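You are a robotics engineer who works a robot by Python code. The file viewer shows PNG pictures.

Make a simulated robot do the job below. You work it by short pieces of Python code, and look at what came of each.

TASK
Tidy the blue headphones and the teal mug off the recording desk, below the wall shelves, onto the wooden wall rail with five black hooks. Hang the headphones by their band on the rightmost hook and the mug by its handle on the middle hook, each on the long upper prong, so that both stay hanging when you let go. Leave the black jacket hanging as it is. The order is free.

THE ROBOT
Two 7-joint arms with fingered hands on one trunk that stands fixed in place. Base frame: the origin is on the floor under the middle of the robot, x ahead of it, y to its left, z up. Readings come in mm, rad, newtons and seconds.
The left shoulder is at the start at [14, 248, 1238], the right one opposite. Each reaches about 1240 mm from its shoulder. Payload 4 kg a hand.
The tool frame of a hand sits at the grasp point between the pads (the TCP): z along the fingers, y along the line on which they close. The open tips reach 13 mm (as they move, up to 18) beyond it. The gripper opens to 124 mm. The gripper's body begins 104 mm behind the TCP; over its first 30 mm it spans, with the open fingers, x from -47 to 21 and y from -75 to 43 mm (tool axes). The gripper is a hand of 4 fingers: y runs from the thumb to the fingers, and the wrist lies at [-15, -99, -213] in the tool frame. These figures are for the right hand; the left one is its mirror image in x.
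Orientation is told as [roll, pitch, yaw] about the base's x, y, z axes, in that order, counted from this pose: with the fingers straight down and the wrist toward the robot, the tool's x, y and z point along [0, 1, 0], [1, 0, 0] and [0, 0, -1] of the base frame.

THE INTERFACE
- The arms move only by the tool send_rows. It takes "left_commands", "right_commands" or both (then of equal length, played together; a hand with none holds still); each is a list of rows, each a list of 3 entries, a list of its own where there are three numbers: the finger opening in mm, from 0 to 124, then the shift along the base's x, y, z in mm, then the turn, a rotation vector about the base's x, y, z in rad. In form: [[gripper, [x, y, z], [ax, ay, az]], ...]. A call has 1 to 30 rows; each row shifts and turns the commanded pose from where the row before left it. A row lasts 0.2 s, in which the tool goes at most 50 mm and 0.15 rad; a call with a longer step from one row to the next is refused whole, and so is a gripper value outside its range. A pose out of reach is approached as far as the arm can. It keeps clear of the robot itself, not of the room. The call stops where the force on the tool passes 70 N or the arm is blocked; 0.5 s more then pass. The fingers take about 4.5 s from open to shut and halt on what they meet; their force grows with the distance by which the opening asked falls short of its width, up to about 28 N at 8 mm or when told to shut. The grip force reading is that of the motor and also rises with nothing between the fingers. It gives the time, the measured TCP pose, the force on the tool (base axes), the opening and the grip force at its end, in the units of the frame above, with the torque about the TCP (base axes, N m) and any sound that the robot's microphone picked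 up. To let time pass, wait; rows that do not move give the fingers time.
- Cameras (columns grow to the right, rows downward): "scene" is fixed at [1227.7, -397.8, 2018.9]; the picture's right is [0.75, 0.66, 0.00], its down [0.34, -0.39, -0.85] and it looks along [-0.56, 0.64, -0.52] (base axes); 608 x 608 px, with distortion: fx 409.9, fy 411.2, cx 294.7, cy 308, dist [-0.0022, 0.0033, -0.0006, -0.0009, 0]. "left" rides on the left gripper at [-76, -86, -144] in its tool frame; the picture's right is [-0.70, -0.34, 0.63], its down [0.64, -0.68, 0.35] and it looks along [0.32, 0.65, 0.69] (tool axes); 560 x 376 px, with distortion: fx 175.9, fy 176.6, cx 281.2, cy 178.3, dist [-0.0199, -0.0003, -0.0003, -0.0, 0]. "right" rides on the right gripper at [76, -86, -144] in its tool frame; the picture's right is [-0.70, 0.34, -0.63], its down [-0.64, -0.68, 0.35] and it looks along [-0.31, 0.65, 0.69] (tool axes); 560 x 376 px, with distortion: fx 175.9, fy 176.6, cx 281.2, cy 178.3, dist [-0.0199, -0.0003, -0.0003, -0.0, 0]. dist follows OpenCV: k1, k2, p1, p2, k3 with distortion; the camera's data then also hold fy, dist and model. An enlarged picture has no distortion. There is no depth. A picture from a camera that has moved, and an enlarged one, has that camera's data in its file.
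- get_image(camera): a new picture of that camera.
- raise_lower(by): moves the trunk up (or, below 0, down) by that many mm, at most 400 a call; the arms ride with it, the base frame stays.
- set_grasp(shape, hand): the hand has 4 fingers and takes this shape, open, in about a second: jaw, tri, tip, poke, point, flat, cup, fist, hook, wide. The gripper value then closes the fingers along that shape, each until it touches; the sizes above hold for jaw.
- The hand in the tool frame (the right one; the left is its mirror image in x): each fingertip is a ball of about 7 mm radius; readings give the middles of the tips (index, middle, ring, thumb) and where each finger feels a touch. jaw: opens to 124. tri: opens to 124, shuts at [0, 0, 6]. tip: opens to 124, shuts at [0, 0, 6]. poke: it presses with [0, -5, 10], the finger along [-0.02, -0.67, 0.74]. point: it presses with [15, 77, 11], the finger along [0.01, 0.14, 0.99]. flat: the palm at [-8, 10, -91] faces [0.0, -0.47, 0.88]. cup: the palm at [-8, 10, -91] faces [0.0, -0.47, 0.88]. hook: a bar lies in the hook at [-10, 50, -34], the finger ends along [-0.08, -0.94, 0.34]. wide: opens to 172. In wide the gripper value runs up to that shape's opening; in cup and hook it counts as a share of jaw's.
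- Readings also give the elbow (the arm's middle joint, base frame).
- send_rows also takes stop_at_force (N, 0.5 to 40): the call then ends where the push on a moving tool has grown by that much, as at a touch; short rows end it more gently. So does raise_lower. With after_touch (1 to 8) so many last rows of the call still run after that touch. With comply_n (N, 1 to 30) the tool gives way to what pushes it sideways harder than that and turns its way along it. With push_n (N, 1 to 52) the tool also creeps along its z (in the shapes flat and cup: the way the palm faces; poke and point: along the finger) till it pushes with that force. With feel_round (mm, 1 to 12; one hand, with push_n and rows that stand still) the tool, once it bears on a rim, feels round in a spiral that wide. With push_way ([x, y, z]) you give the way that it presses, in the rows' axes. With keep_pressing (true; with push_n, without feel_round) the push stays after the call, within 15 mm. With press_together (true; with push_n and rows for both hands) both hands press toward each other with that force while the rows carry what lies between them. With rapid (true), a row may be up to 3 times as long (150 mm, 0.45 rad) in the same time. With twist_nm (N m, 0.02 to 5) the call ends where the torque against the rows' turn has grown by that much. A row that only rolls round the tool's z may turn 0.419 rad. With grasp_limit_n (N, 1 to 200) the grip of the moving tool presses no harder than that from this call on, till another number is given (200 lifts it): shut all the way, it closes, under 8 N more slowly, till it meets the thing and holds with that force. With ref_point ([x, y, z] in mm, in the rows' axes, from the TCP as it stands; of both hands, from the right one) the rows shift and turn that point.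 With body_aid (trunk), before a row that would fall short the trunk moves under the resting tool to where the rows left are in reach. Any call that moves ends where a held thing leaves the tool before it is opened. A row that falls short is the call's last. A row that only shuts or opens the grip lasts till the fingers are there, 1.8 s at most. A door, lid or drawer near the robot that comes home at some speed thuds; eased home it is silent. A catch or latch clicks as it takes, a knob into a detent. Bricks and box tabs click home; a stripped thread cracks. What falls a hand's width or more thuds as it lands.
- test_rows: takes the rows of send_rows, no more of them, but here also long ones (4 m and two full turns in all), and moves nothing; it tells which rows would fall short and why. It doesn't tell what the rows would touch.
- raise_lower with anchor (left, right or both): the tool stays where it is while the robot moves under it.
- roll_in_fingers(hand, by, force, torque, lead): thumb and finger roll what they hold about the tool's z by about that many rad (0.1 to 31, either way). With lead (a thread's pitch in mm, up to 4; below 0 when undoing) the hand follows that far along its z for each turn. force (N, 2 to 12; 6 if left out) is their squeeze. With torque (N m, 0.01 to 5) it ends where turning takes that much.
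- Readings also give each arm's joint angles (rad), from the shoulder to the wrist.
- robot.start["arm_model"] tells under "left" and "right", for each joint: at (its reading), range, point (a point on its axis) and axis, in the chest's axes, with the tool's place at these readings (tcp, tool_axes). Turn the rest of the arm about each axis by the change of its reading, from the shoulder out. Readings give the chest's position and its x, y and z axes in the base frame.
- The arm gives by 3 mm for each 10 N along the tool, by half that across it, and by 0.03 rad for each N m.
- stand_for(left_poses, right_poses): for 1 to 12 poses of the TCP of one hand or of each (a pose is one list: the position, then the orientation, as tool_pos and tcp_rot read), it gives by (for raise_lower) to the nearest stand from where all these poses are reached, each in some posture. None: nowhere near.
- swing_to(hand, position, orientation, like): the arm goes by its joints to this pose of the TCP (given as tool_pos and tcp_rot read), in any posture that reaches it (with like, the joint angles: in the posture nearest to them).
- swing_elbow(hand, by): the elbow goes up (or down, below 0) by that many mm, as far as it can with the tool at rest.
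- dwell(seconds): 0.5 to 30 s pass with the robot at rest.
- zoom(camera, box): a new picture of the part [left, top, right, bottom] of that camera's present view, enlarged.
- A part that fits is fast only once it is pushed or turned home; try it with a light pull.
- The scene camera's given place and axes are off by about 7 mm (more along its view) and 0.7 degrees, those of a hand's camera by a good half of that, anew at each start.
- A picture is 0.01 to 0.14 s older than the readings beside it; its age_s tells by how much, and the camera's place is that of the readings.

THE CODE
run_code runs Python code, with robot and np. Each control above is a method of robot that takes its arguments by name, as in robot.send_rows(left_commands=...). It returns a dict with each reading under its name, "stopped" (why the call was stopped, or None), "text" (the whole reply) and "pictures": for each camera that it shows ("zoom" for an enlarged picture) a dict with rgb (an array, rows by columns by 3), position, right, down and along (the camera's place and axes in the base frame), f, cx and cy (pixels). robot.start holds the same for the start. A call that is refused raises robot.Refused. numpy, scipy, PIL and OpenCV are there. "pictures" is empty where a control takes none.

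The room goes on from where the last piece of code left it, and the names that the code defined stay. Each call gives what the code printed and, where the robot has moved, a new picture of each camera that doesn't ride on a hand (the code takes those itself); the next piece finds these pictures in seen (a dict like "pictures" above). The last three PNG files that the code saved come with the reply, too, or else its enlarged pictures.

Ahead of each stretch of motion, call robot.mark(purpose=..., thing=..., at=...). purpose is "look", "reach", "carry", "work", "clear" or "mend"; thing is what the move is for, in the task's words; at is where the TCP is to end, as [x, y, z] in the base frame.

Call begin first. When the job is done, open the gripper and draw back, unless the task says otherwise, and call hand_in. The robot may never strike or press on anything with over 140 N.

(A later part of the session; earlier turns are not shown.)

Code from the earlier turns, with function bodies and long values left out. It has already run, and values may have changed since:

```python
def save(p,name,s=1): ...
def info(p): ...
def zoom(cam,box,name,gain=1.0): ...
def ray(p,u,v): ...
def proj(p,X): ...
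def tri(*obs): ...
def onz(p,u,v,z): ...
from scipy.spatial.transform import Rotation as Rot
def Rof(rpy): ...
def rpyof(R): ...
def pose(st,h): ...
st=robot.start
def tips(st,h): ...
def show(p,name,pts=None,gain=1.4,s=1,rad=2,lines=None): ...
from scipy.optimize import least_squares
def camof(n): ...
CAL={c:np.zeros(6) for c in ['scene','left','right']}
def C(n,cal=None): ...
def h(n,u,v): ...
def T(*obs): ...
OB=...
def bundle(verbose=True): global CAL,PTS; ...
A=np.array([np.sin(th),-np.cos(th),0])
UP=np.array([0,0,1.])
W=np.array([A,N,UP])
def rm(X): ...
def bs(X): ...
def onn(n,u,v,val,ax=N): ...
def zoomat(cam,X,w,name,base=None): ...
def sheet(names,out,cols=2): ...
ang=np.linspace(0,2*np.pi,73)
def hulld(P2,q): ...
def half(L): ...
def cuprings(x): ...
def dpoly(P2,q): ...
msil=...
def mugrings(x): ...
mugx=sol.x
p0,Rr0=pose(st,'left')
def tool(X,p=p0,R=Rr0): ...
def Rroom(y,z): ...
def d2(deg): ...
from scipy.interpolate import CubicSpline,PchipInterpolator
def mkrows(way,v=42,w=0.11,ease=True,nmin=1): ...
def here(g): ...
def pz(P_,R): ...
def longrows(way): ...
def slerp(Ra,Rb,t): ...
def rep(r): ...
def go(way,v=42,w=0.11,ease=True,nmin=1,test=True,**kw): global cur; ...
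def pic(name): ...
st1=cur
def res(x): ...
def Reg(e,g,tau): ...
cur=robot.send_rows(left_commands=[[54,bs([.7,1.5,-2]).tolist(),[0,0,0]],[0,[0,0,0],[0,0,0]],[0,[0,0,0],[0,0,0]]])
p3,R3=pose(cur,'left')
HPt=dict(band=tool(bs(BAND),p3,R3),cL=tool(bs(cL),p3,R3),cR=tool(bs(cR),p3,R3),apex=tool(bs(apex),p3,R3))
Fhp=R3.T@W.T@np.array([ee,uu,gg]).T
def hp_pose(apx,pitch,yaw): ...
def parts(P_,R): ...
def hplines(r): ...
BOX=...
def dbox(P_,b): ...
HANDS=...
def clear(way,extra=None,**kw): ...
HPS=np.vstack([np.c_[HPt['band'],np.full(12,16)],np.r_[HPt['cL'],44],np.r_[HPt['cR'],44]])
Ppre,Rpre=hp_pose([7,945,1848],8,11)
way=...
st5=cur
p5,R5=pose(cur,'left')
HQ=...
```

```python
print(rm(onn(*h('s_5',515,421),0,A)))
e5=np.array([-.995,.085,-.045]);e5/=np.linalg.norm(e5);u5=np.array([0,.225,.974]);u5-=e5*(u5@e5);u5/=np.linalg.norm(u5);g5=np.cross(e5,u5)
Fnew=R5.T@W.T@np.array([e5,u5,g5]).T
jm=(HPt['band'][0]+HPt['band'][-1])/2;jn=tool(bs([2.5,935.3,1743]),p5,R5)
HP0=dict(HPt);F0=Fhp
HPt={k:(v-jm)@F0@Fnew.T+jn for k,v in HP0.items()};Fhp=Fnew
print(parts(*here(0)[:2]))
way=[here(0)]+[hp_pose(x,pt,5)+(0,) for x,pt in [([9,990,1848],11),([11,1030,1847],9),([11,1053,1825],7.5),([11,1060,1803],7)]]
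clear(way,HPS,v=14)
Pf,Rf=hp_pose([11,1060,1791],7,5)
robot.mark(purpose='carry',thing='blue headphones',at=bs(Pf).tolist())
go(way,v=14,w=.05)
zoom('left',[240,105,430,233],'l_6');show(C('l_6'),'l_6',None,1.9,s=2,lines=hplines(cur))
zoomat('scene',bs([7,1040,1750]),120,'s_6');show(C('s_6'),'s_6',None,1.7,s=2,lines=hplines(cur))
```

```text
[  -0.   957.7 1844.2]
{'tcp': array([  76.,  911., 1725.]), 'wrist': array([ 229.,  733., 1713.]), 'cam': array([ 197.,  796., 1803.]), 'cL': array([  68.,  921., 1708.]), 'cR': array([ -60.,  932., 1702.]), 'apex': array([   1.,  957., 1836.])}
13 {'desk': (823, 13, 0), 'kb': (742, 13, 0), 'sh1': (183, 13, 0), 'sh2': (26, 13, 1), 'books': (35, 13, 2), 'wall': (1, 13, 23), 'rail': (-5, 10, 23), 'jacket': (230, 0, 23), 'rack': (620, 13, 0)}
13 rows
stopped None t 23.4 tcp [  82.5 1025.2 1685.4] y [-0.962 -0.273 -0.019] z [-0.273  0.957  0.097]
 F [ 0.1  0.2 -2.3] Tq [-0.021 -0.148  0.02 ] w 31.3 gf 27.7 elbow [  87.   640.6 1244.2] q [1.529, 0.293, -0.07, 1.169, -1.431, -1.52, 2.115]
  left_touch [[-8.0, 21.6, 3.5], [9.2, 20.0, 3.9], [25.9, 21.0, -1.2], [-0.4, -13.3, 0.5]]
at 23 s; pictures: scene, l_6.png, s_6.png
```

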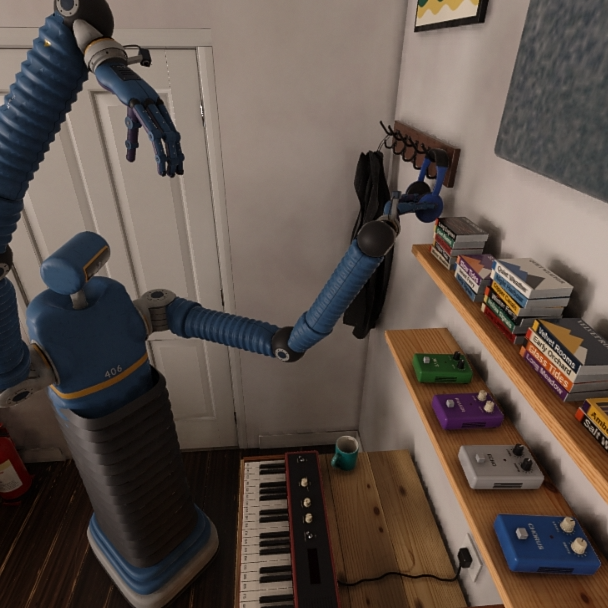

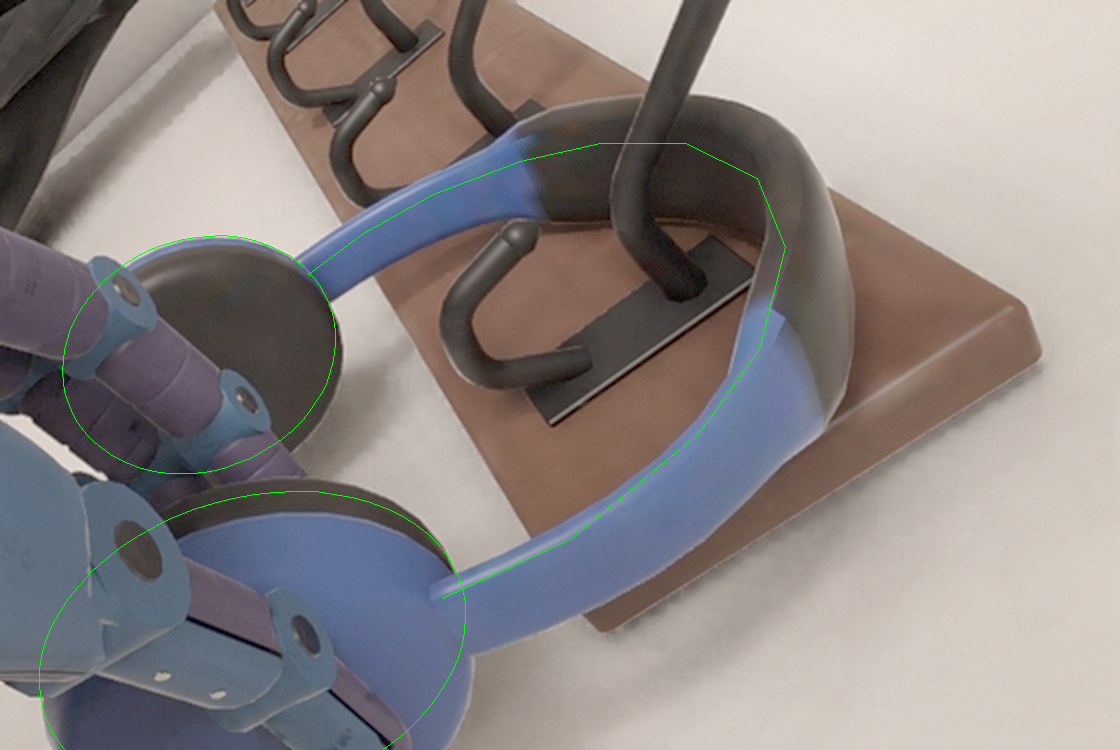

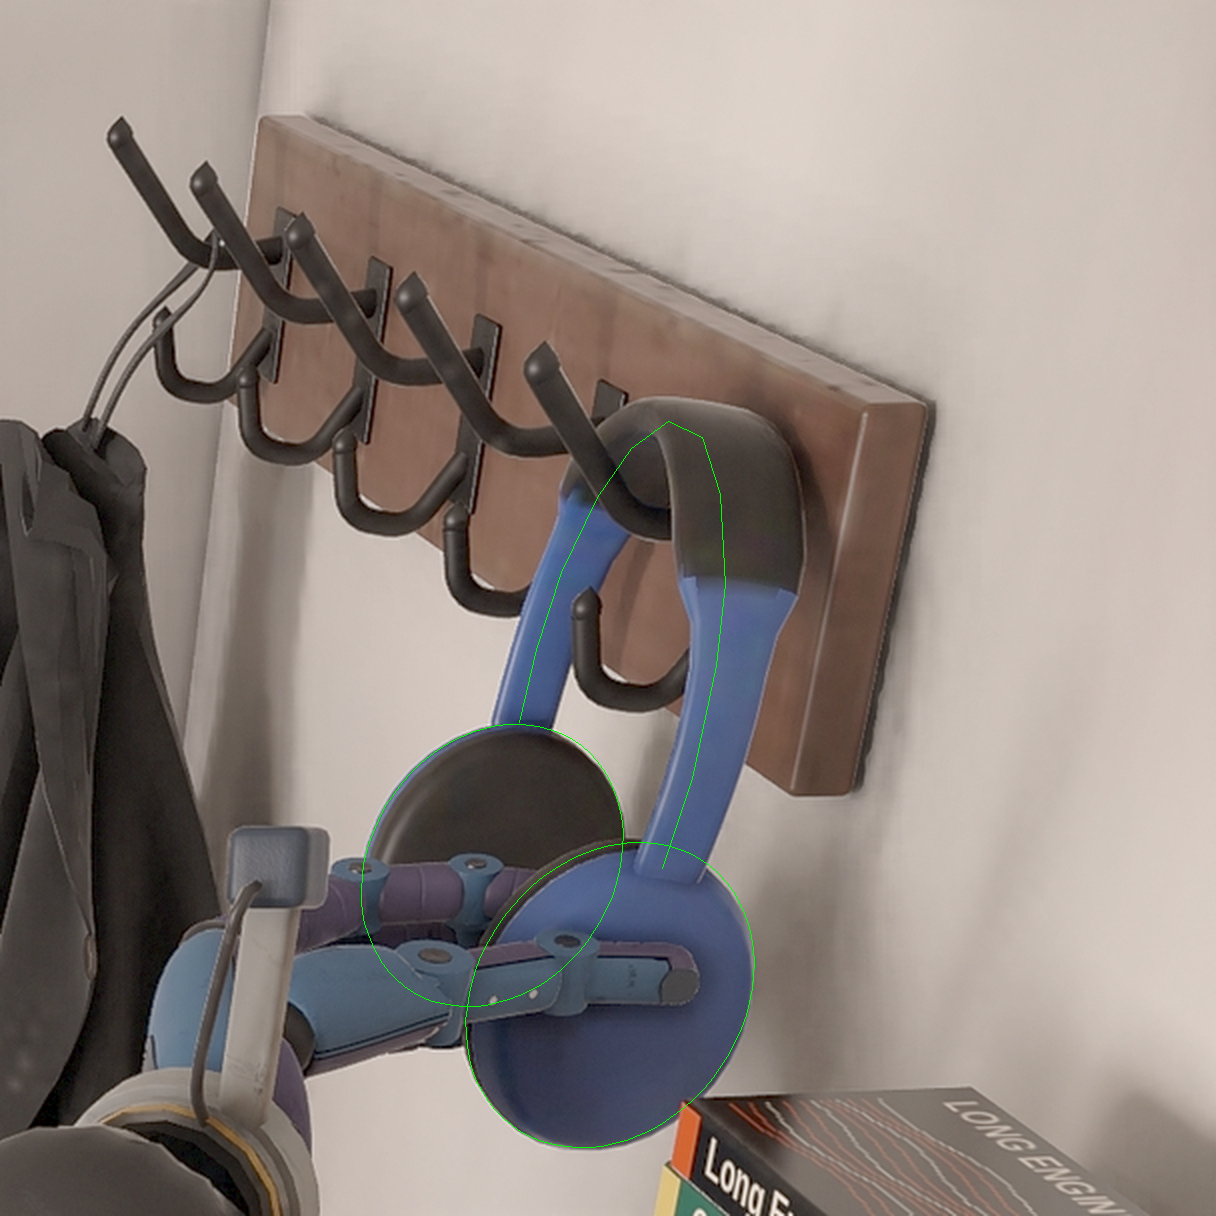

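```python
OB['p5br']+=[h('l_6',551,424)];OB['p5tl']+=[h('l_6',713,235)];OB['p3tr']+=[h('l_6',443,34)];OB['lt4']+=[h('l_6',380,90)]
cur=robot.send_rows(left_commands=[[0,[0,0,-2],[0,0,0]]]*10,stop_at_force=2.0);rep(cur)
print(parts(*here(0)[:2]))
zoom('left',[240,105,430,233],'l_7');show(C('l_7'),'l_7',None,1.9,s=2)
zoomat('scene',bs([7,1040,1750]),120,'s_7');show(C('s_7'),'s_7',None,1.7,s=2,lines=hplines(cur))
```

```text
stopped stopped in row 8 (left hand): the force on the tool changed by as much as was asked; the commanded pose now lies on the row's line, as far along as the tool got t 25.5 tcp [  83.  1025.2 1671.9] y [-0.963 -0.271 -0.016] z [-0.271  0.958  0.099]
 F [-0.4 -0.1  0.8] Tq [ 0.021 -0.092  0.02 ] w 31.3 gf 27.8 elbow [  81.8  640.4 1230.7] q [1.504, 0.297, -0.066, 1.192, -1.431, -1.522, 2.117]
  left_touch [[-8.4, 21.0, 4.3], [8.5, 19.9, 3.6], [25.1, 20.7, -1.1], [-0.8, -13.0, 1.5]]
{'tcp': array([  83., 1025., 1672.]), 'wrist': array([ 236.,  849., 1637.]), 'cam': array([ 206.,  903., 1735.]), 'cL': array([  75., 1037., 1656.]), 'cR': array([ -53., 1048., 1654.]), 'apex': array([  10., 1059., 1789.])}
at 26 s; pictures: scene, l_7.png, s_7.png
```

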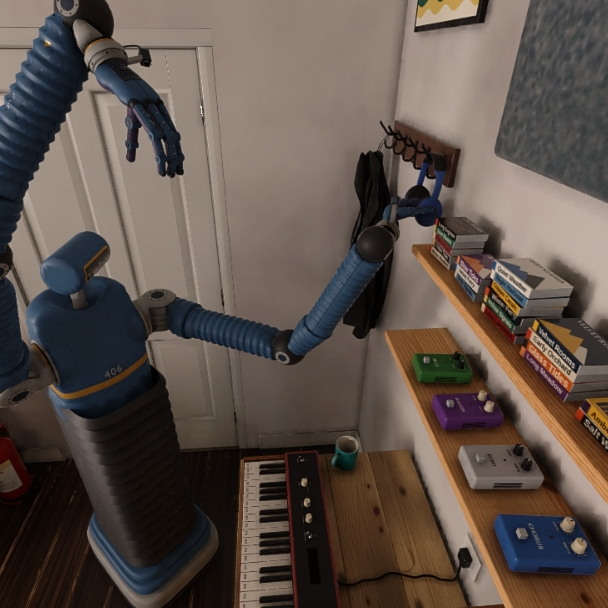

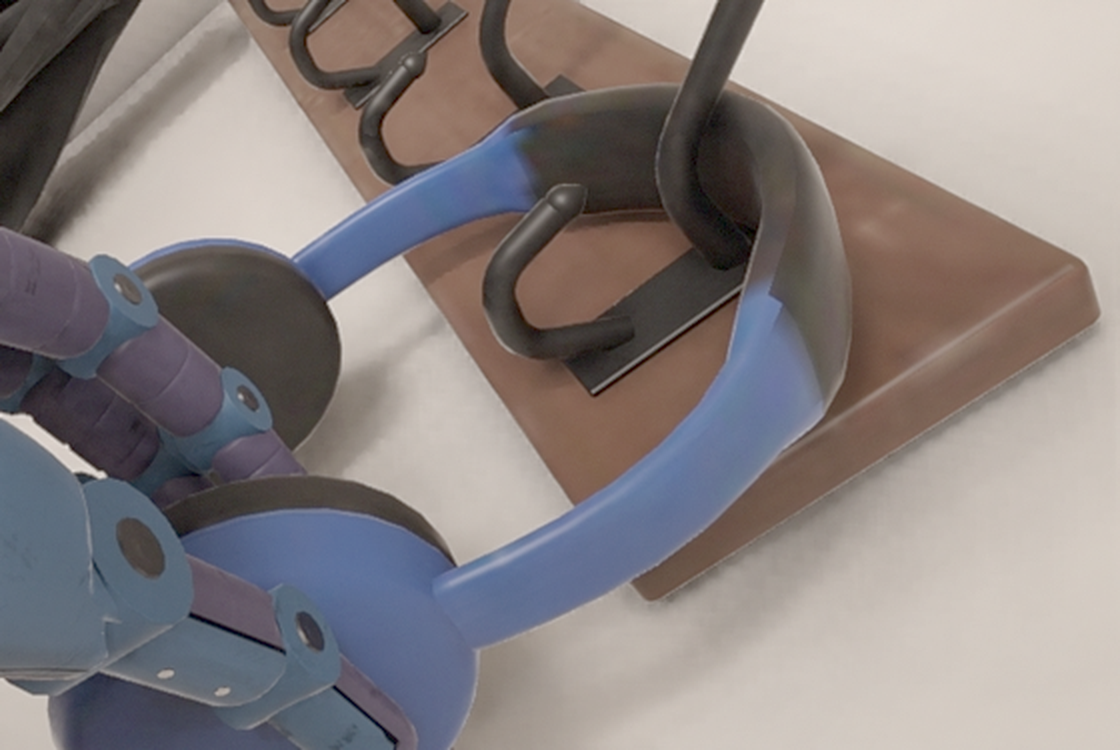

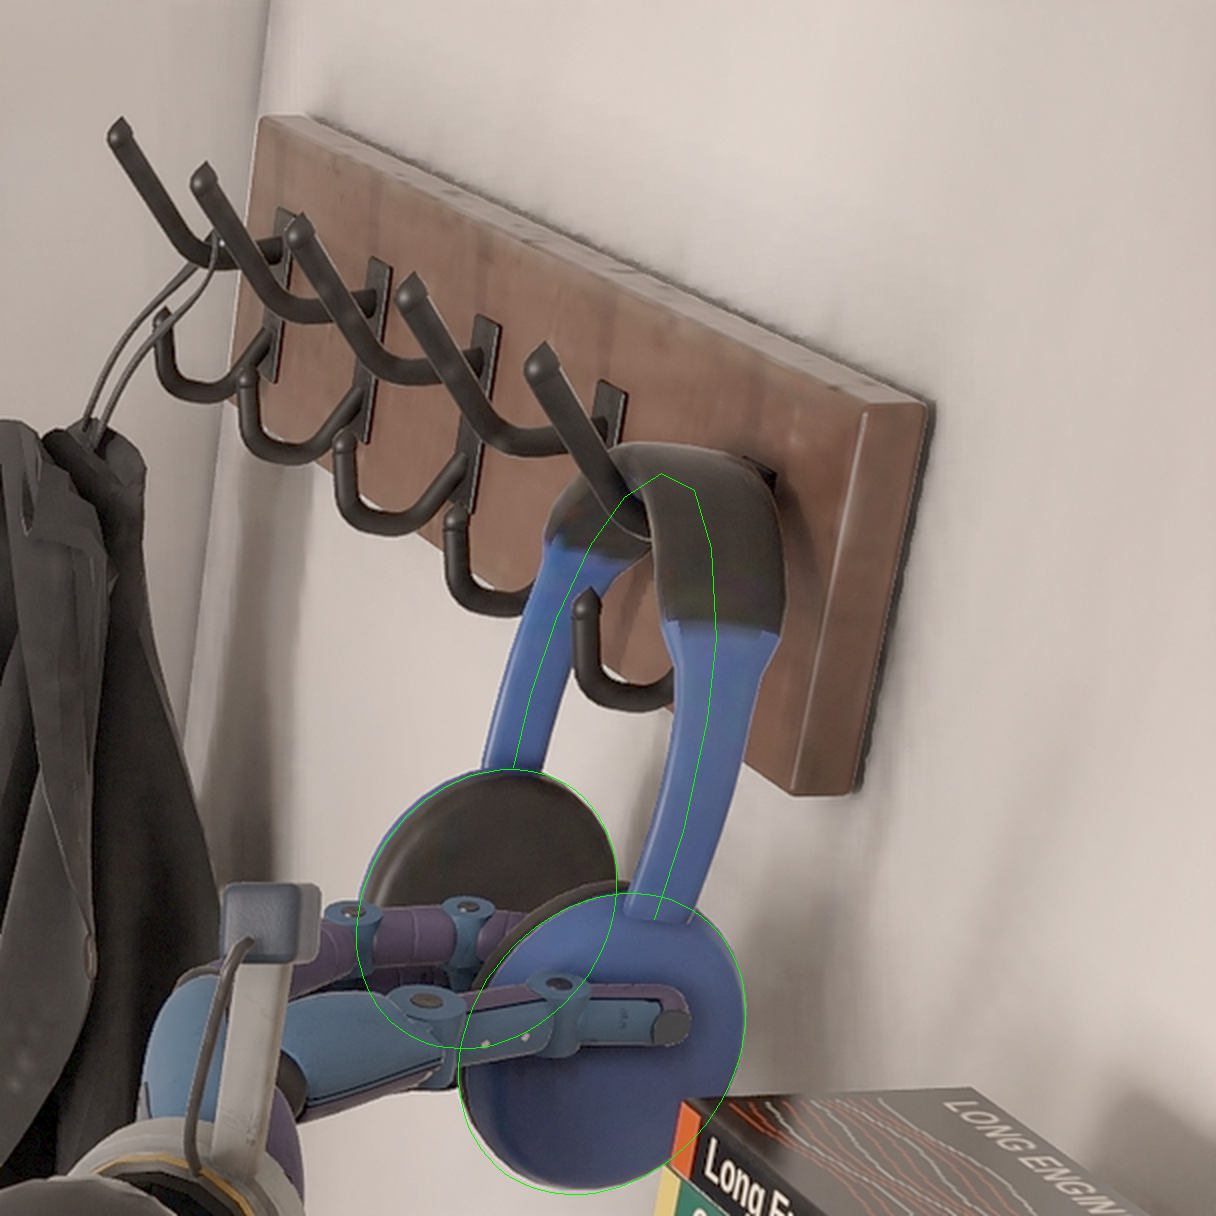

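```python
P7,R7,_=here(0)
Pb=P7+[-8,-130,-10]
robot.mark(purpose='clear',thing='blue headphones',at=bs(Pb).tolist())
cur=robot.send_rows(left_commands=[[72,[0,0,0],[0,0,0]]]);rep(cur)
if cur['left_width']>62:
    go([here(72),(P7+[-5,-60,0],R7,74),(Pb,R7,90)],v=28)
pic('l_8');show(C('l_8'),'l_8',None,1.6,s=2)
zoomat('scene',bs([7,1040,1730]),130,'s_8');show(C('s_8'),'s_8',None,1.7,s=2)
```

```text
stopped None t 27.1 tcp [  83.  1024.9 1672.1] y [-0.963 -0.271 -0.014] z [-0.271  0.958  0.099]
 F [-0.  -0.4 -0.3] Tq [-0.021  0.021  0.   ] w 71.3 gf 0.1 elbow [  82.4  644.6 1232.5] q [1.504, 0.297, -0.066, 1.194, -1.429, -1.52, 2.115]
7 rows
stopped None t 29.0 tcp [  75.9  895.  1662.2] y [-0.963 -0.271 -0.014] z [-0.271  0.958  0.099]
 F [-0.1  0.4 -0.6] Tq [-0.021  0.007 -0.01 ] w 89.9 gf 0.0 elbow [ 101.4  627.4 1175. ] q [1.393, 0.25, -0.084, 1.552, -1.473, -1.609, 1.868]
at 29 s; pictures: scene, l_8.png, s_8.png
```

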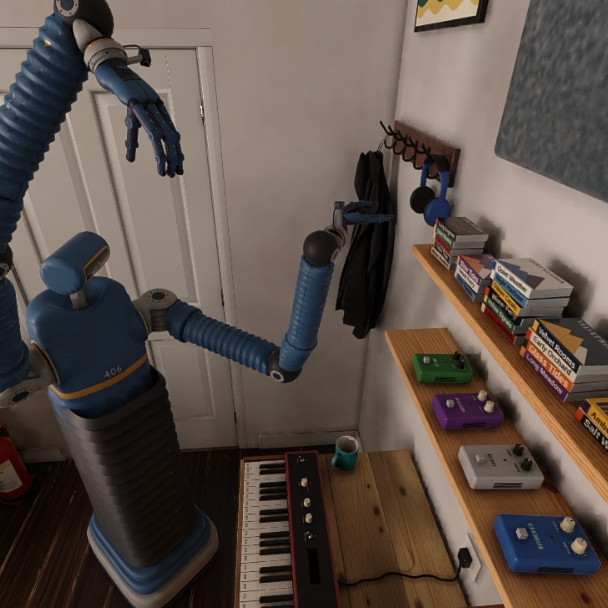

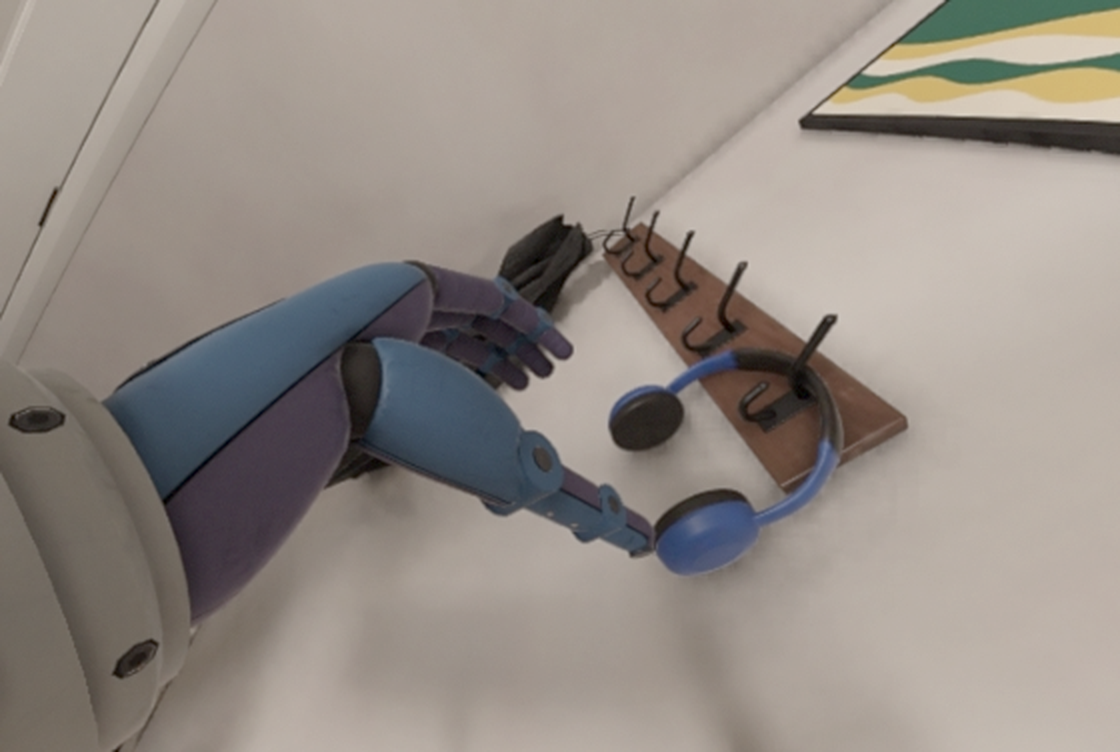

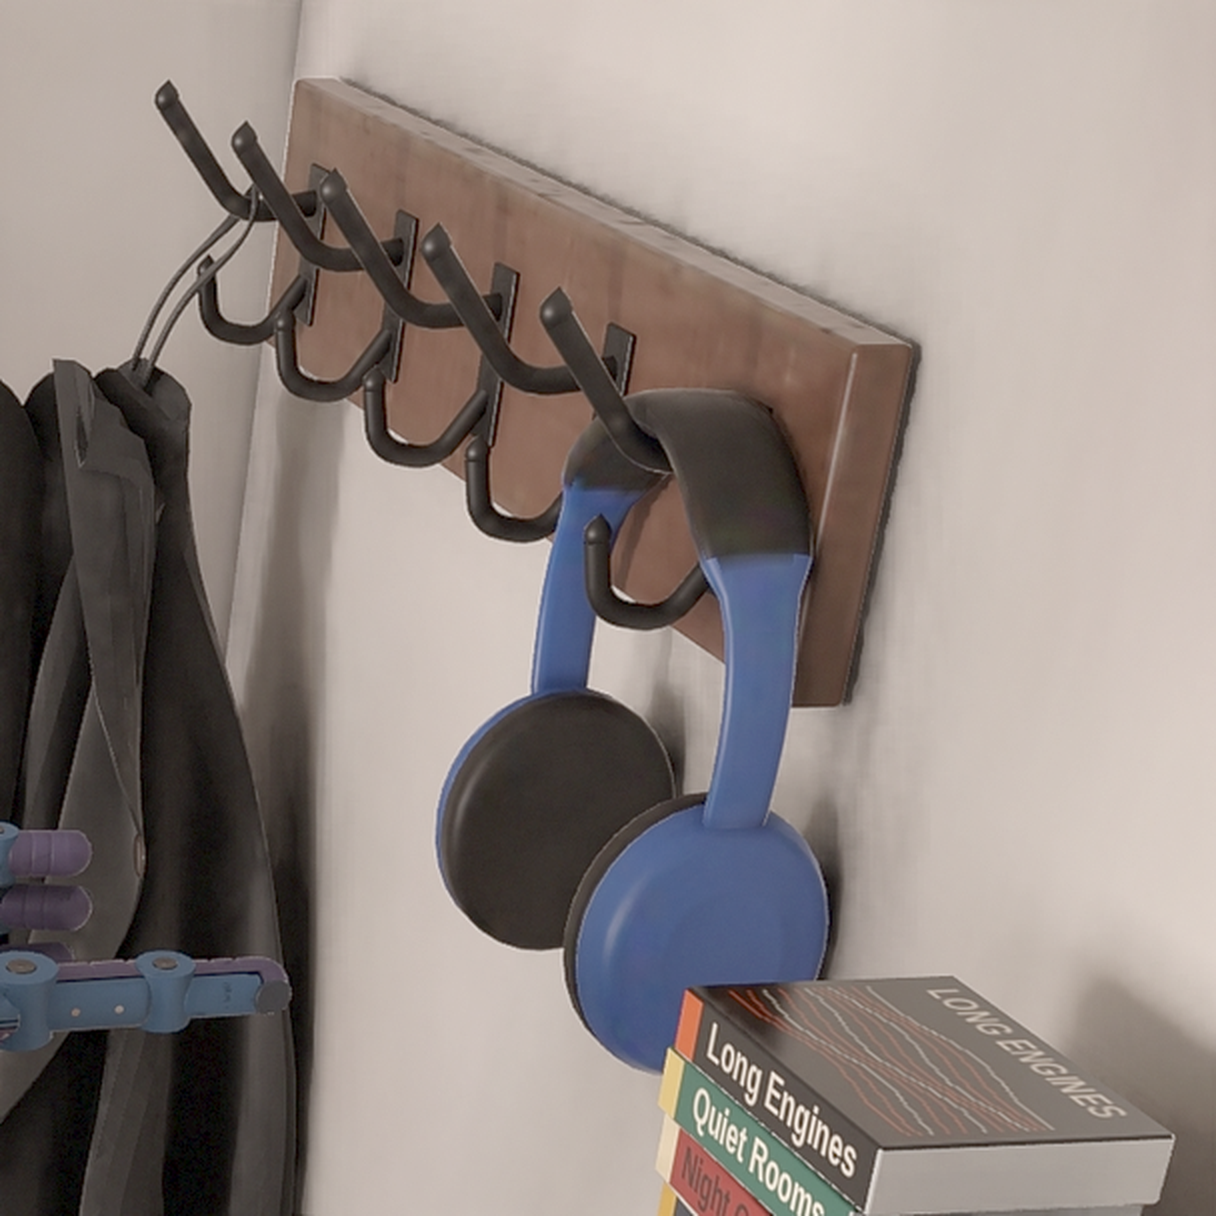

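```python
st8=cur
bundle(False)
def res(x):
    P_=bs(np.vstack(mugrings(x)))
    return np.concatenate([hulld(proj(C(n),P_),q) for n,q in msil.items()])
sol=least_squares(res,mugx);print(sol.x,sol.fun.std());mugx=sol.x
mc=np.array([mugx[0],mugx[1],0])
for k,v in dict(topA=[h('s_mug',386,545),('l_mug',352,176),('r_mug',300,221)],topB=[h('s_mug',484,640),('l_mug',320,119),('r_mug',338,197)],botB=[h('s_mug',458,868),('l_mug',349,108)],botA=[h('s_mug',372,788),('r_mug',304,251)]).items():
    X,e=T(*v);d=rm(X)-mc;print(k,d,np.hypot(*d[:2]).round(1),np.degrees(np.arctan2(d[1],d[0])).round(1),e)
# handle: tube along a half superellipse
def hcurve(x,n=41):
    phi,zc,hz,hr,pw,wd,tk,sk=x
    t=np.linspace(-np.pi/2,np.pi/2,n);c,s_=np.cos(t).clip(0),np.sin(t)
    k=(c**pw+abs(s_)**pw)**(-1/pw);r=38+hr*c*k;z=zc+hz*s_*k+sk*c*k
    return r,z
def hsurf(x,n=41,m=16):
    r,z=hcurve(x,n);tr,tz=np.gradient(r),np.gradient(z);l_=np.hypot(tr,tz);nr,nz=tz/l_,-tr/l_
    b=np.linspace(0,2*np.pi,m,endpoint=False);k=(abs(np.cos(b))**2.6+abs(np.sin(b))**2.6)**(-1/2.6)
    cb,sb=np.cos(b)*k,np.sin(b)*k
    return np.stack([r[:,None]+nr[:,None]*cb*x[6],0*r[:,None]+sb*x[5],z[:,None]+nz[:,None]*cb*x[6]],-1)
def hworld(x): 
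    S=hsurf(x);hd=d2(x[0]);td=d2(x[0]+90);return bs(mc+S[...,:1]*hd+S[...,1:2]*td+S[...,2:]*UP)
hs={'s_mug':half([(335,592),(290,650),(258,715),(244,785),(262,840),(300,880),(360,902),(400,895),(325,800),(335,755),(360,708),(392,668)]),
'l_mug':np.array([(385,106),(410,98),(424,108),(432,130),(415,143),(390,153)]),'r_mug':np.array([(362,222),(380,243),(387,259),(378,270),(362,273),(340,268),(335,237),(352,256)])}
def tubed(p,S,q):
    P2=proj(p,S.reshape(-1,3)).reshape(S.shape[0],-1,2)
    return np.min([hulld(np.vstack([P2[i],P2[i+1]]),q) for i in range(len(P2)-1)],0)
def res(x):
    S=hworld(x);return np.r_[np.concatenate([tubed(C(n),S,q) for n,q in hs.items()]),(x[4]-2.3)/.3,(x[6]-4)/1,x[7]/3,(x[1]-830)/5]
sol=least_squares(res,[-51,830,28,32,2.3,7,4,0],diff_step=None,x_scale=[1,1,1,1,.1,.3,.3,1]);print(sol.x,sol.fun.std());hx=sol.x
S=hworld(hx)
for n,s_ in [('s_mug',2),('l_mug',1),('r_mug',1)]: show(C(n),n,None,1.8,s=s_,lines=[S[:,j] for j in (0,4,8,12)]+[bs(x) for x in mugrings(mugx)[1:3]])
sheet(['l_mug','r_mug'],'lr')
prof=np.array([rm(onn(*h('s_rail',*uv),11.2,A)) for uv in [(968,681),(900,692),(850,696),(815,686),(785,660),(735,575),(680,472),(935,840),(870,915),(830,940),(780,935),(745,900),(742,812)]]);print(prof)
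print('prong dia',np.linalg.norm(onn(*h('s_rail',880,673),11.2,A)-onn(*h('s_rail',880,719),11.2,A)))
import os;os.remove('l_mug.png');os.remove('r_mug.png')
zoom('left',[290,90,410,171],'l_8a');show(C('l_8a'),'l_8a',None,1.9,s=2,lines=[bs(prof[a:b]+[k*-110.3,0,0]) for k in range(5) for a,b in [(0,7),(7,13)]])
```

```text
[193.811 842.704  40.111  38.124 875.644 780.781] 1.1638745064041547
topA [ 16.489 -36.704 858.3  ] 40.2 -65.8 [1.2, 0.5, 0.9]
topB [ 31.889 -22.104 854.1  ] 38.8 -34.7 [0.2, 0.4, 0.3]
botB [ 28.689 -22.104 793.8  ] 36.2 -37.6 [0.1, 0.1]
botA [ 15.589 -34.404 798.1  ] 37.8 -65.6 [0.0, 0.0]
[-49.854 831.318  32.688  36.318   2.166   7.963   0.      4.193] 1.049389248253153
[[  11.2 1078.1 1781.6]
 [  11.2 1065.1 1779.8]
 [  11.2 1055.4 1779.2]
 [  11.2 1048.2 1781.2]
 [  11.2 1041.5 1786. ]
 [  11.2 1029.1 1801.6]
 [  11.2 1015.4 1820.2]
 [  11.2 1077.3 1752. ]
 [  11.2 1067.  1738. ]
 [  11.2 1059.9 1733.3]
 [  11.2 1049.7 1734.5]
 [  11.2 1041.5 1741.3]
 [  11.2 1038.  1758. ]]
prong dia 8.629108059434545
at 29 s; pictures: s_mug.png, lr.png, l_8a.png
```

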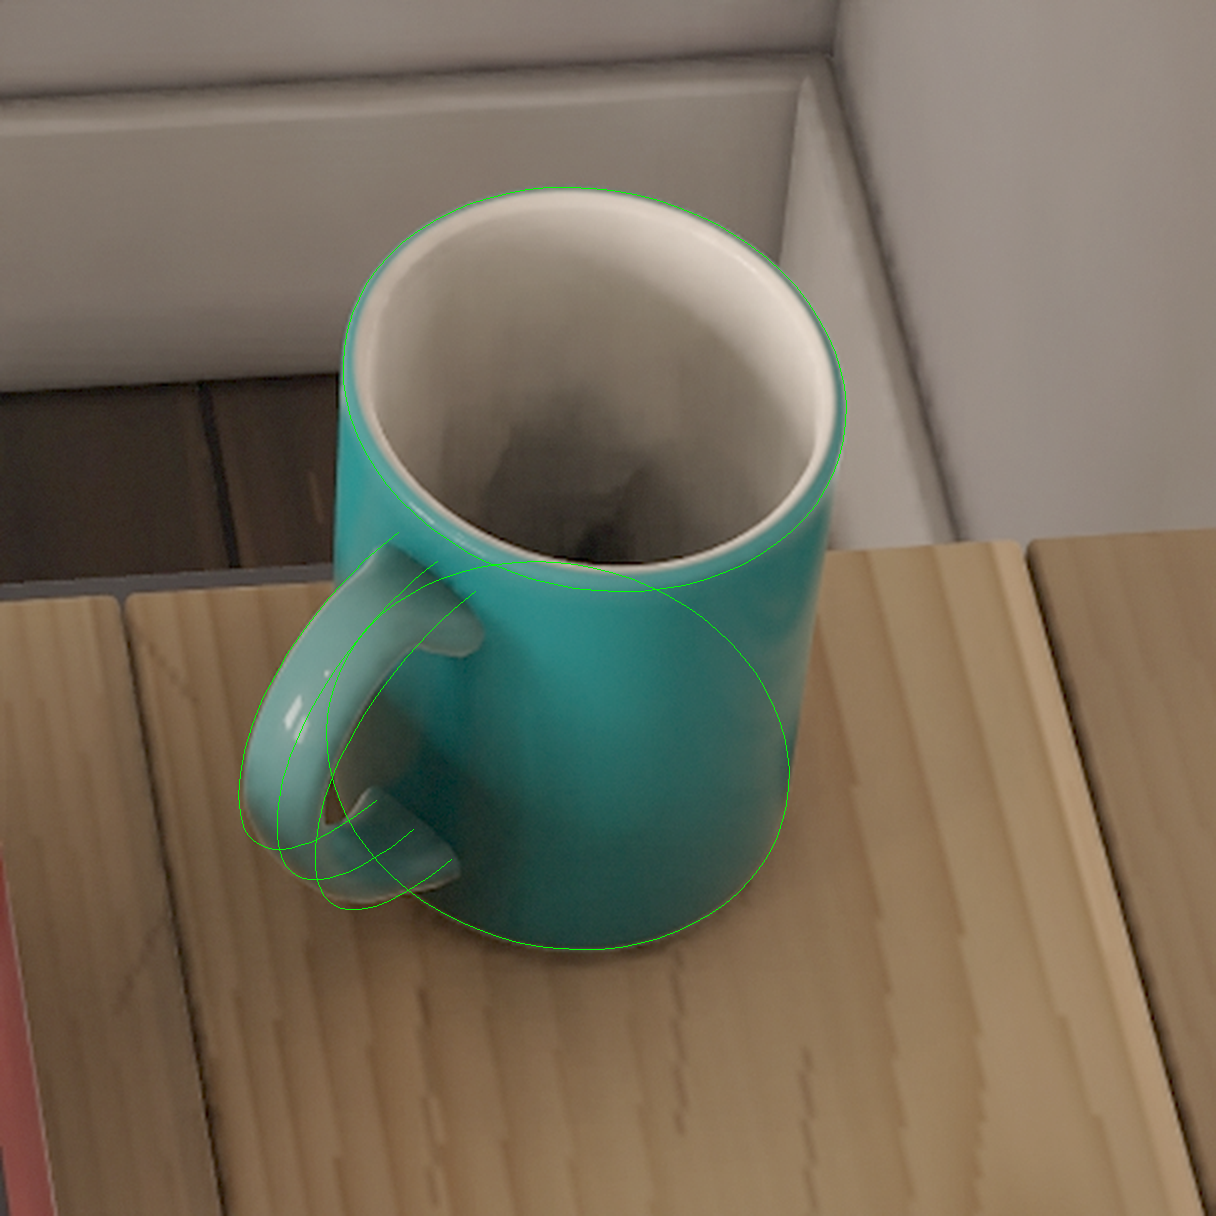

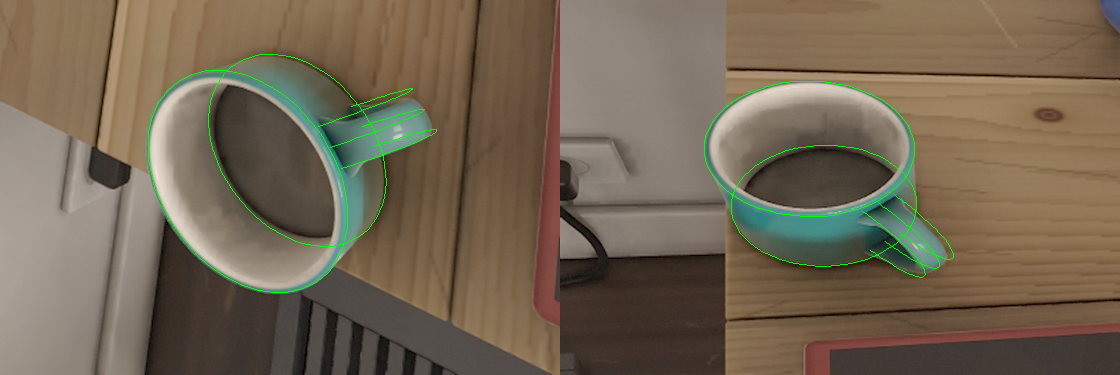

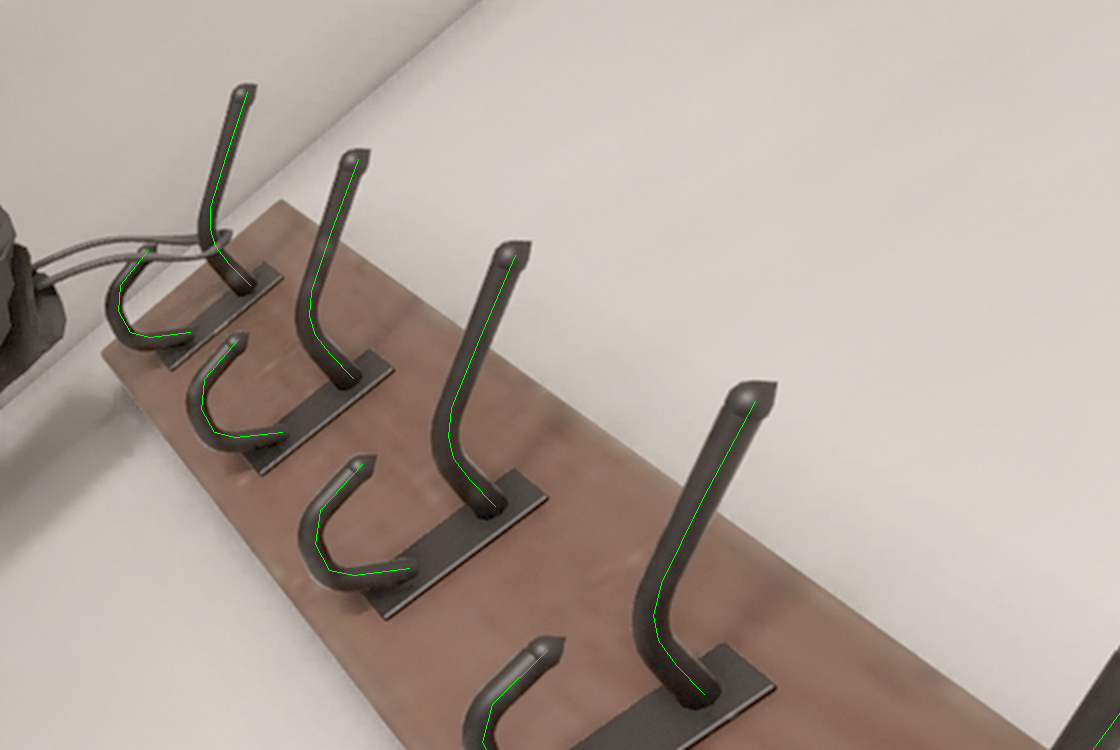

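```python
from scipy.optimize import minimize
def res(y):
    x=np.r_[y[:6],4,y[6]];S=hworld(x);return np.r_[np.concatenate([tubed(C(n),S,q) for n,q in hs.items()]),(x[4]-2.2)/.2,x[7]/2,(x[1]-828)/2,(x[2]-30)/1]
sol=least_squares(res,[-50,829,30,33,2.2,6.5,0]);hx=np.r_[sol.x[:6],4,sol.x[6]];print(hx,sol.fun.std())
AH=-209.6
def dens(Pl,step=1.5):
    s_=np.r_[0,np.cumsum(np.linalg.norm(np.diff(Pl,axis=0),axis=1))];return PchipInterpolator(s_,Pl)(np.linspace(0,s_[-1],int(s_[-1]/step)))
pr=prof+[AH-11.2,0,-.6];UPR=dens(pr[:7]);LWR=dens(pr[7:])
def hline():
    r,z=hcurve(hx,50);return np.vstack([np.c_[r,0*r+s_,z-828] for s_ in (-2.5,2.5)])
HL=hline()
def dbody(Q):
    q=np.c_[np.hypot(Q[:,0],Q[:,1])-(39.1+Q[:,2]/47.5),abs(Q[:,2])-47.5];return np.linalg.norm(np.maximum(q,0),axis=1)+np.minimum(q.max(1),0)
RIM=np.vstack([np.c_[r*np.cos(ang),r*np.sin(ang),0*ang+z] for r,z in [(40,47.5),(38,-47.5)]])
from scipy.spatial.distance import cdist
def gaps(c,M):
    # c: mug centre (room), M: columns h,t,m (room)
    U=(UPR-c)@M;Lw=(LWR-c)@M
    return np.array([dbody(U).min()-4.3,cdist(U,HL[:50]).min()-8.3,cdist(U,HL[50:]).min()-8.3,dbody(Lw).min()-4.3,cdist(Lw,HL).min()-8.3,1080-(c+RIM@M.T)[:,1].max(),1074-(c+HL@M.T)[:,1].max()])
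def Mof(psi,tilt=52,yaw=0):
    t=np.array([0,np.cos(np.radians(tilt)),-np.sin(np.radians(tilt))]);k=np.array([0,-t[2],t[1]])
    hd=np.cos(np.radians(psi))*np.array([1.,0,0])+np.sin(np.radians(psi))*k
    return Rot.from_euler('z',yaw,degrees=True).as_matrix()@np.array([hd,t,np.cross(hd,t)]).T
HOLE=np.array([53.,0,1]);COM=np.array([3.,0,-8])
def settle(c,M,n=60):
    for i in range(n):
        f=lambda x:(c+x[:3],Rot.from_rotvec(x[3:]/50).as_matrix()@M)
        o=minimize(lambda x:(f(x)[0]+f(x)[1]@COM)[2]+.25*x@x,np.zeros(6),constraints=dict(type='ineq',fun=lambda x:gaps(*f(x))),method='SLSQP',bounds=[(-2,2)]*6,options=dict(maxiter=12))
        c,M=f(o.x)
    return c,M
import time;t0=time.time()
for psi in (30,60,90):
    M=Mof(psi);c=np.array([AH,1033,1796])-M@HOLE;print(psi,'start',gaps(c,M))
    for k in range(2):
        c,M=settle(c,M,35);U=(UPR-c)@M;i=abs(U[:,1]).argmin()
        print('  c',c,'h',M[:,0],'t',M[:,1],'m',M[:,2],gaps(c,M).round(1),UPR[i],U[i])
print(time.time()-t0)
```

```text
[-51.125 827.854  32.639  32.962   2.059   6.906   4.      9.218] 1.898597517787287
30 start [ 9.471  8.177  8.207 11.516 25.377  6.936 16.409]
  c [-248.537 1019.59  1739.538] h [0.815 0.29  0.501] t [ 0.048  0.829 -0.557] m [-0.577  0.478  0.662] [16.8  0.   0.   0.  13.6  2.6 20.3] [-209.6   1046.449 1781.494] [60.557  0.75  18.167]
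  c [-250.181 1022.338 1739.411] h [0.834 0.257 0.488] t [ 0.053  0.843 -0.535] m [-0.549  0.472  0.69 ] [16.8 -0.  -0.   0.  12.5  0.  19.6] [-209.6   1046.449 1781.494] [60.593 -0.032 18.099]
60 start [ 9.372  8.21   8.35   5.837 30.366 28.107 20.822]
  c [-232.391 1002.938 1740.127] h [0.581 0.554 0.596] t [-0.074  0.766 -0.639] m [-0.811  0.327  0.486] [17.9 -0.  -0.   0.  19.9 23.7 24.2] [-209.6   1042.694 1784.33 ] [61.625  0.516 15.999]
  c [-235.985 1005.075 1740.267] h [0.624 0.538 0.567] t [-0.142  0.791 -0.595] m [-0.769  0.291  0.569] [17.9  0.   0.   0.  17.3 22.8 23.9] [-209.6   1042.694 1784.33 ] [61.679 -0.227 15.767]
90 start [ 9.334  8.232  8.43   3.723 36.149 48.789 25.317]
  c [-209.205  996.131 1740.729] h [0.193 0.714 0.673] t [-0.212  0.701 -0.681] m [-0.958 -0.011  0.287] [18.6  0.   0.  -0.  23.7 44.4 25.6] [-209.6   1040.466 1786.385] [62.301  0.033 12.988]
  c [-213.12   996.393 1740.621] h [0.258 0.728 0.635] t [-0.359  0.683 -0.636] m [-0.897 -0.063  0.438] [18.3  0.   0.  -0.  21.9 42.7 24.7] [-209.6   1040.466 1786.385] [62.057 -0.293 14.073]
2.4764392375946045
at 29 s; pictures: none, as the robot has not moved
```

```python
print('corner',rm(onn(*h('s_5',475,150),1097)),rm(onn(*h('S0',718,860),1097)))
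print('jacket',[ (rm(T(a,b)[0]),T(a,b)[1]) for a,b in [(h('l_5c',175,45),h('s_5',195,560)),(h('l_5c',215,66),h('s_5',252,547)),(h('l_5c',250,108),h('s_5',324,560))]])
beta=np.radians(15)
Mt=np.array([[0,-np.sin(beta),np.cos(beta)],[0,np.cos(beta),np.sin(beta)],[-1,0,0]]).T  # h,t,m in tool
ct=np.array([10,8.3,-12.])
def mug_pose(c,M):
    R=W.T@M@Mt.T;return c-W@R@ct,R
M0=np.array([d2(-50.5),d2(39.5),UP]).T;c0=np.array([mugx[0],mugx[1],828])
Pm,Rm=mug_pose(c0,M0);zt=W@Rm[:,2]
def mparts(P_,R): return {k:(P_+W@R@np.array(v)).round() for k,v in dict(tcp=[0,0,0],wrist=[15,-99,-213],cam=[-76,-86,-144],palm=[12,25,-100],c=ct,hole=ct+Mt@HOLE).items()}
def at_hole(X,M,hole=HOLE): return mug_pose(np.array(X)-M@hole,M)
P8,R8,_=here(90)
Ppm=Pm-75*zt+[0,0,25]
way=[here(90),([70,830,1400],slerp(R8,Rm,.35),110),([95,860,1080],slerp(R8,Rm,.8),124),(Ppm,Rm,124)]
clear(way)
way2=way+[(Pm,Rm,124),(Pm+[-10,0,110],Rm,80),([-50,850,1400],slerp(Rm,at_hole([0,0,0],Mof(45,48))[1],.5),80),at_hole([AH,985,1850],Mof(45,48))+(80,),at_hole([AH,1044,1783],Mof(42,37),np.array([61,0,17]))+(80,)]
for x in way2: print(mparts(np.array(x[0]),x[1]))
print(robot.test_rows(left_commands=longrows(way2))['text'])
```

```text
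corner [-535.5 1097.  1876.7] [-525.6 1097.   124.9]
jacket [(array([-470.1,  965.9, 1710.7]), [0.1, 0.1]), (array([-436.6,  984.1, 1722.5]), [0.1, 0.1]), (array([-418.6, 1013. , 1720.5]), [0.9, 0.9])]
26 {'desk': (38, 26, 6), 'kb': (106, 26, 9), 'sh1': (115, 7, 9), 'sh2': (86, 1, 9), 'books': (114, 0, 9), 'wall': (113, 26, 4), 'rail': (176, 0, 9), 'jacket': (161, 22, 0), 'rack': (552, 26, 7)}
{'tcp': array([  76.,  895., 1662.]), 'wrist': array([ 229.,  719., 1628.]), 'cam': array([ 199.,  773., 1725.]), 'palm': array([  79.,  794., 1640.]), 'c': array([  71.,  882., 1651.]), 'hole': array([  70.,  935., 1657.])}
{'tcp': array([  70.,  830., 1400.]), 'wrist': array([  35.,  600., 1367.]), 'cam': array([  60.,  657., 1463.]), 'palm': array([  -6.,  762., 1381.]), 'c': array([  57.,  825., 1389.]), 'hole': array([  96.,  860., 1394.])}
{'tcp': array([  95.,  860., 1080.]), 'wrist': array([-128.,  789., 1059.]), 'cam': array([ -60.,  792., 1152.]), 'palm': array([  -1.,  898., 1067.]), 'c': array([  84.,  870., 1070.]), 'hole': array([ 133.,  850., 1072.])}
{'tcp': array([138., 873., 863.]), 'wrist': array([-93., 916., 848.]), 'cam': array([-29., 886., 939.]), 'palm': array([ 71., 951., 851.]), 'c': array([133., 886., 853.]), 'hole': array([166., 845., 854.])}
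{'tcp': array([199., 829., 838.]), 'wrist': array([-32., 872., 823.]), 'cam': array([ 32., 843., 914.]), 'palm': array([132., 907., 826.]), 'c': array([194., 843., 828.]), 'hole': array([228., 802., 829.])}
{'tcp': array([189., 829., 948.]), 'wrist': array([-42., 872., 933.]), 'cam': array([  22.,  843., 1024.]), 'palm': array([122., 907., 936.]), 'c': array([184., 843., 938.]), 'hole': array([218., 802., 939.])}
{'tcp': array([ -50.,  850., 1400.]), 'wrist': array([-259.,  748., 1362.]), 'cam': array([-219.,  802., 1455.]), 'palm': array([-138.,  864., 1347.]), 'c': array([ -57.,  853., 1384.]), 'hole': array([ -11.,  842., 1407.])}
{'tcp': array([-244.,  966., 1839.]), 'wrist': array([-360.,  762., 1859.]), 'cam': array([-380.,  864., 1909.]), 'palm': array([-308.,  904., 1786.]), 'c': array([-246.,  957., 1824.]), 'hole': array([-210.,  985., 1850.])}
{'tcp': array([-240., 1018., 1757.]), 'wrist': array([-364.,  818., 1742.]), 'cam': array([-378.,  909., 1812.]), 'palm': array([-309.,  970., 1695.]), 'c': array([-244., 1012., 1740.]), 'hole': array([-205., 1034., 1769.])}
every row is in reach
left fingertips at the last pose, as now bent (base frame): [[569.0, 929.0, 1726.0], [572.0, 915.0, 1715.0], [570.0, 903.0, 1703.0], [536.0, 858.0, 1798.0]]
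at 29 s; pictures: scene
```

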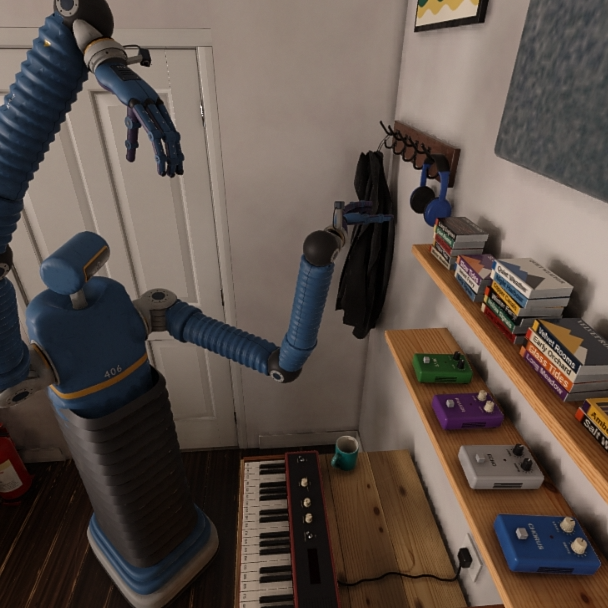

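```python
AM=robot.start['arm_model']['left'];QA=np.array(AM['at']);RG=np.array(AM['range'])
CP=np.array(cur['chest position']);CA=np.array(cur['chest axes']).T
def fk(q):
    R=CA.copy();t=CP.copy();ps=[];ax=[]
    for i in range(7):
        p=np.array(AM['point'][i]);a=np.array(AM['axis'][i]);ps.append(R@p+t);ax.append(R@a)
        Ri=Rot.from_rotvec(a*(q[i]-QA[i])).as_matrix();t=t+R@(p-Ri@p);R=R@Ri
    return R@np.array(AM['tcp'])+t,R@np.array(AM['tool_axes']).T,np.array(ps),np.array(ax)
def ik(q,P_,R_,qn=None,k=0):
    q=np.array(q,float)
    for it in range(8):
        p,R,ps,ax=fk(q);J=np.vstack([np.cross(ax,p-ps).T/1000,ax.T]);e=np.r_[(P_-p)/1000,Rot.from_matrix(R_@R.T).as_rotvec()]
        Ji=J.T@np.linalg.inv(J@J.T+1e-6*np.eye(6));q+=Ji@e
        if it==0 and k: q+=k*(np.eye(7)-Ji@J)@(qn-q)
    return q
def predict(q,way,qn=None,k=0,**kw):
    rows,Pk,Rk=mkrows(way,**kw);E=[];Q=[]
    for p,R in zip(Pk,Rk.as_matrix()): q=ik(q,p,R,qn,k);E.append(rm(fk(q)[2][3]));Q.append(q)
    return np.array(E),np.array(Q)
def at(r,g=0): p,R=pose(r,'left');return (p@W.T,R,g)
print(rm(fk(cur['left_joint angles'])[0]),rm(fk(cur['left_joint angles'])[2][3]))
Rh0=Rroom(d2(51),[0,0,-1]);qmid=RG.mean(1)
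w1=[at(st),([402,785,1270],slerp(Rr0,Rh0,.6),100),([374,880,1020],Rh0,78),at(st1)]
w2=[([344.4,915.8,935.2],R3,0),([270,800,1060],slerp(R3,R5,.4),0),([130,760,1330],slerp(R3,R5,.8),0),([82,810,1620],slerp(R3,R5,.97),0),at(st5)]
for k in (0,.02,.05):
    E,Q=predict(st['left_joint angles'],w1,qmid,k);print(k,E[-1],'true',rm(st1['left_elbow']))
    E,Q=predict([0.986,0.946,-1.023,1.684,0.363,-0.897,1.031],w2,qmid,k);print(k,E[-1],'true',rm(st5['left_elbow']))
    E,Q=predict(cur['left_joint angles'],way2,qmid,k);print(np.c_[E,Q][::5] if k==0 else E.min(0))
```

```text
[  71.3  887.9 1669.1] [ 101.5  628.9 1175.9]
0 [-149.9  686.  1093.6] true [-155.4  690.1 1095.9]
0 [ -16.   680.9 1301.7] true [ 112.2  623.6 1263.2]
[[ 101.5    628.4   1172.2      1.386    0.249   -0.082    1.541   -1.471   -1.609    1.881]
 [  81.9    587.2   1016.5      1.067    0.209    0.062    2.032   -1.064   -1.514    1.687]
 [  -5.1    509.6    862.9      0.689    0.203    0.333    2.327   -0.344   -1.371    1.581]
 [-159.8    440.4    783.7      0.339    0.309    0.565    2.231    0.513   -1.067    1.412]
 [-285.9    422.8    790.3      0.13     0.473    0.522    1.842    1.46    -0.888    0.755]
 [-227.4    451.8    794.7      0.259    0.437    0.382    1.339    1.81    -1.209    0.174]
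 [-241.2    461.7    802.9      0.257    0.475    0.352    1.614    1.729   -1.118    0.482]
 [-313.8    489.6    842.       0.21     0.629    0.504    1.881    1.626   -1.005    1.074]
 [-391.     526.7    915.4      0.181    0.833    0.718    2.043    1.382   -1.02     1.831]
 [-454.5    585.4   1070.6      0.309    1.162    0.78     1.969    1.268   -1.207    2.392]
 [-525.9    556.3   1303.7      0.37     1.64     0.685    1.641    1.389   -1.261    2.725]
 [-511.5    529.4   1421.8      0.19     1.883    0.662    1.269    1.525   -1.097    2.662]]
0.02 [-135.5  667.5 1042.1] true [-155.4  690.1 1095.9]
0.02 [  66.2  651.7 1267.1] true [ 112.2  623.6 1263.2]
[-547.1  415.3  773.6]
0.05 [-112.4  644.4  996.8] true [-155.4  690.1 1095.9]
0.05 [ 118.   622.7 1257.5] true [ 112.2  623.6 1263.2]
[-557.   410.9  769.1]
at 29 s; pictures: none, as the robot has not moved
```

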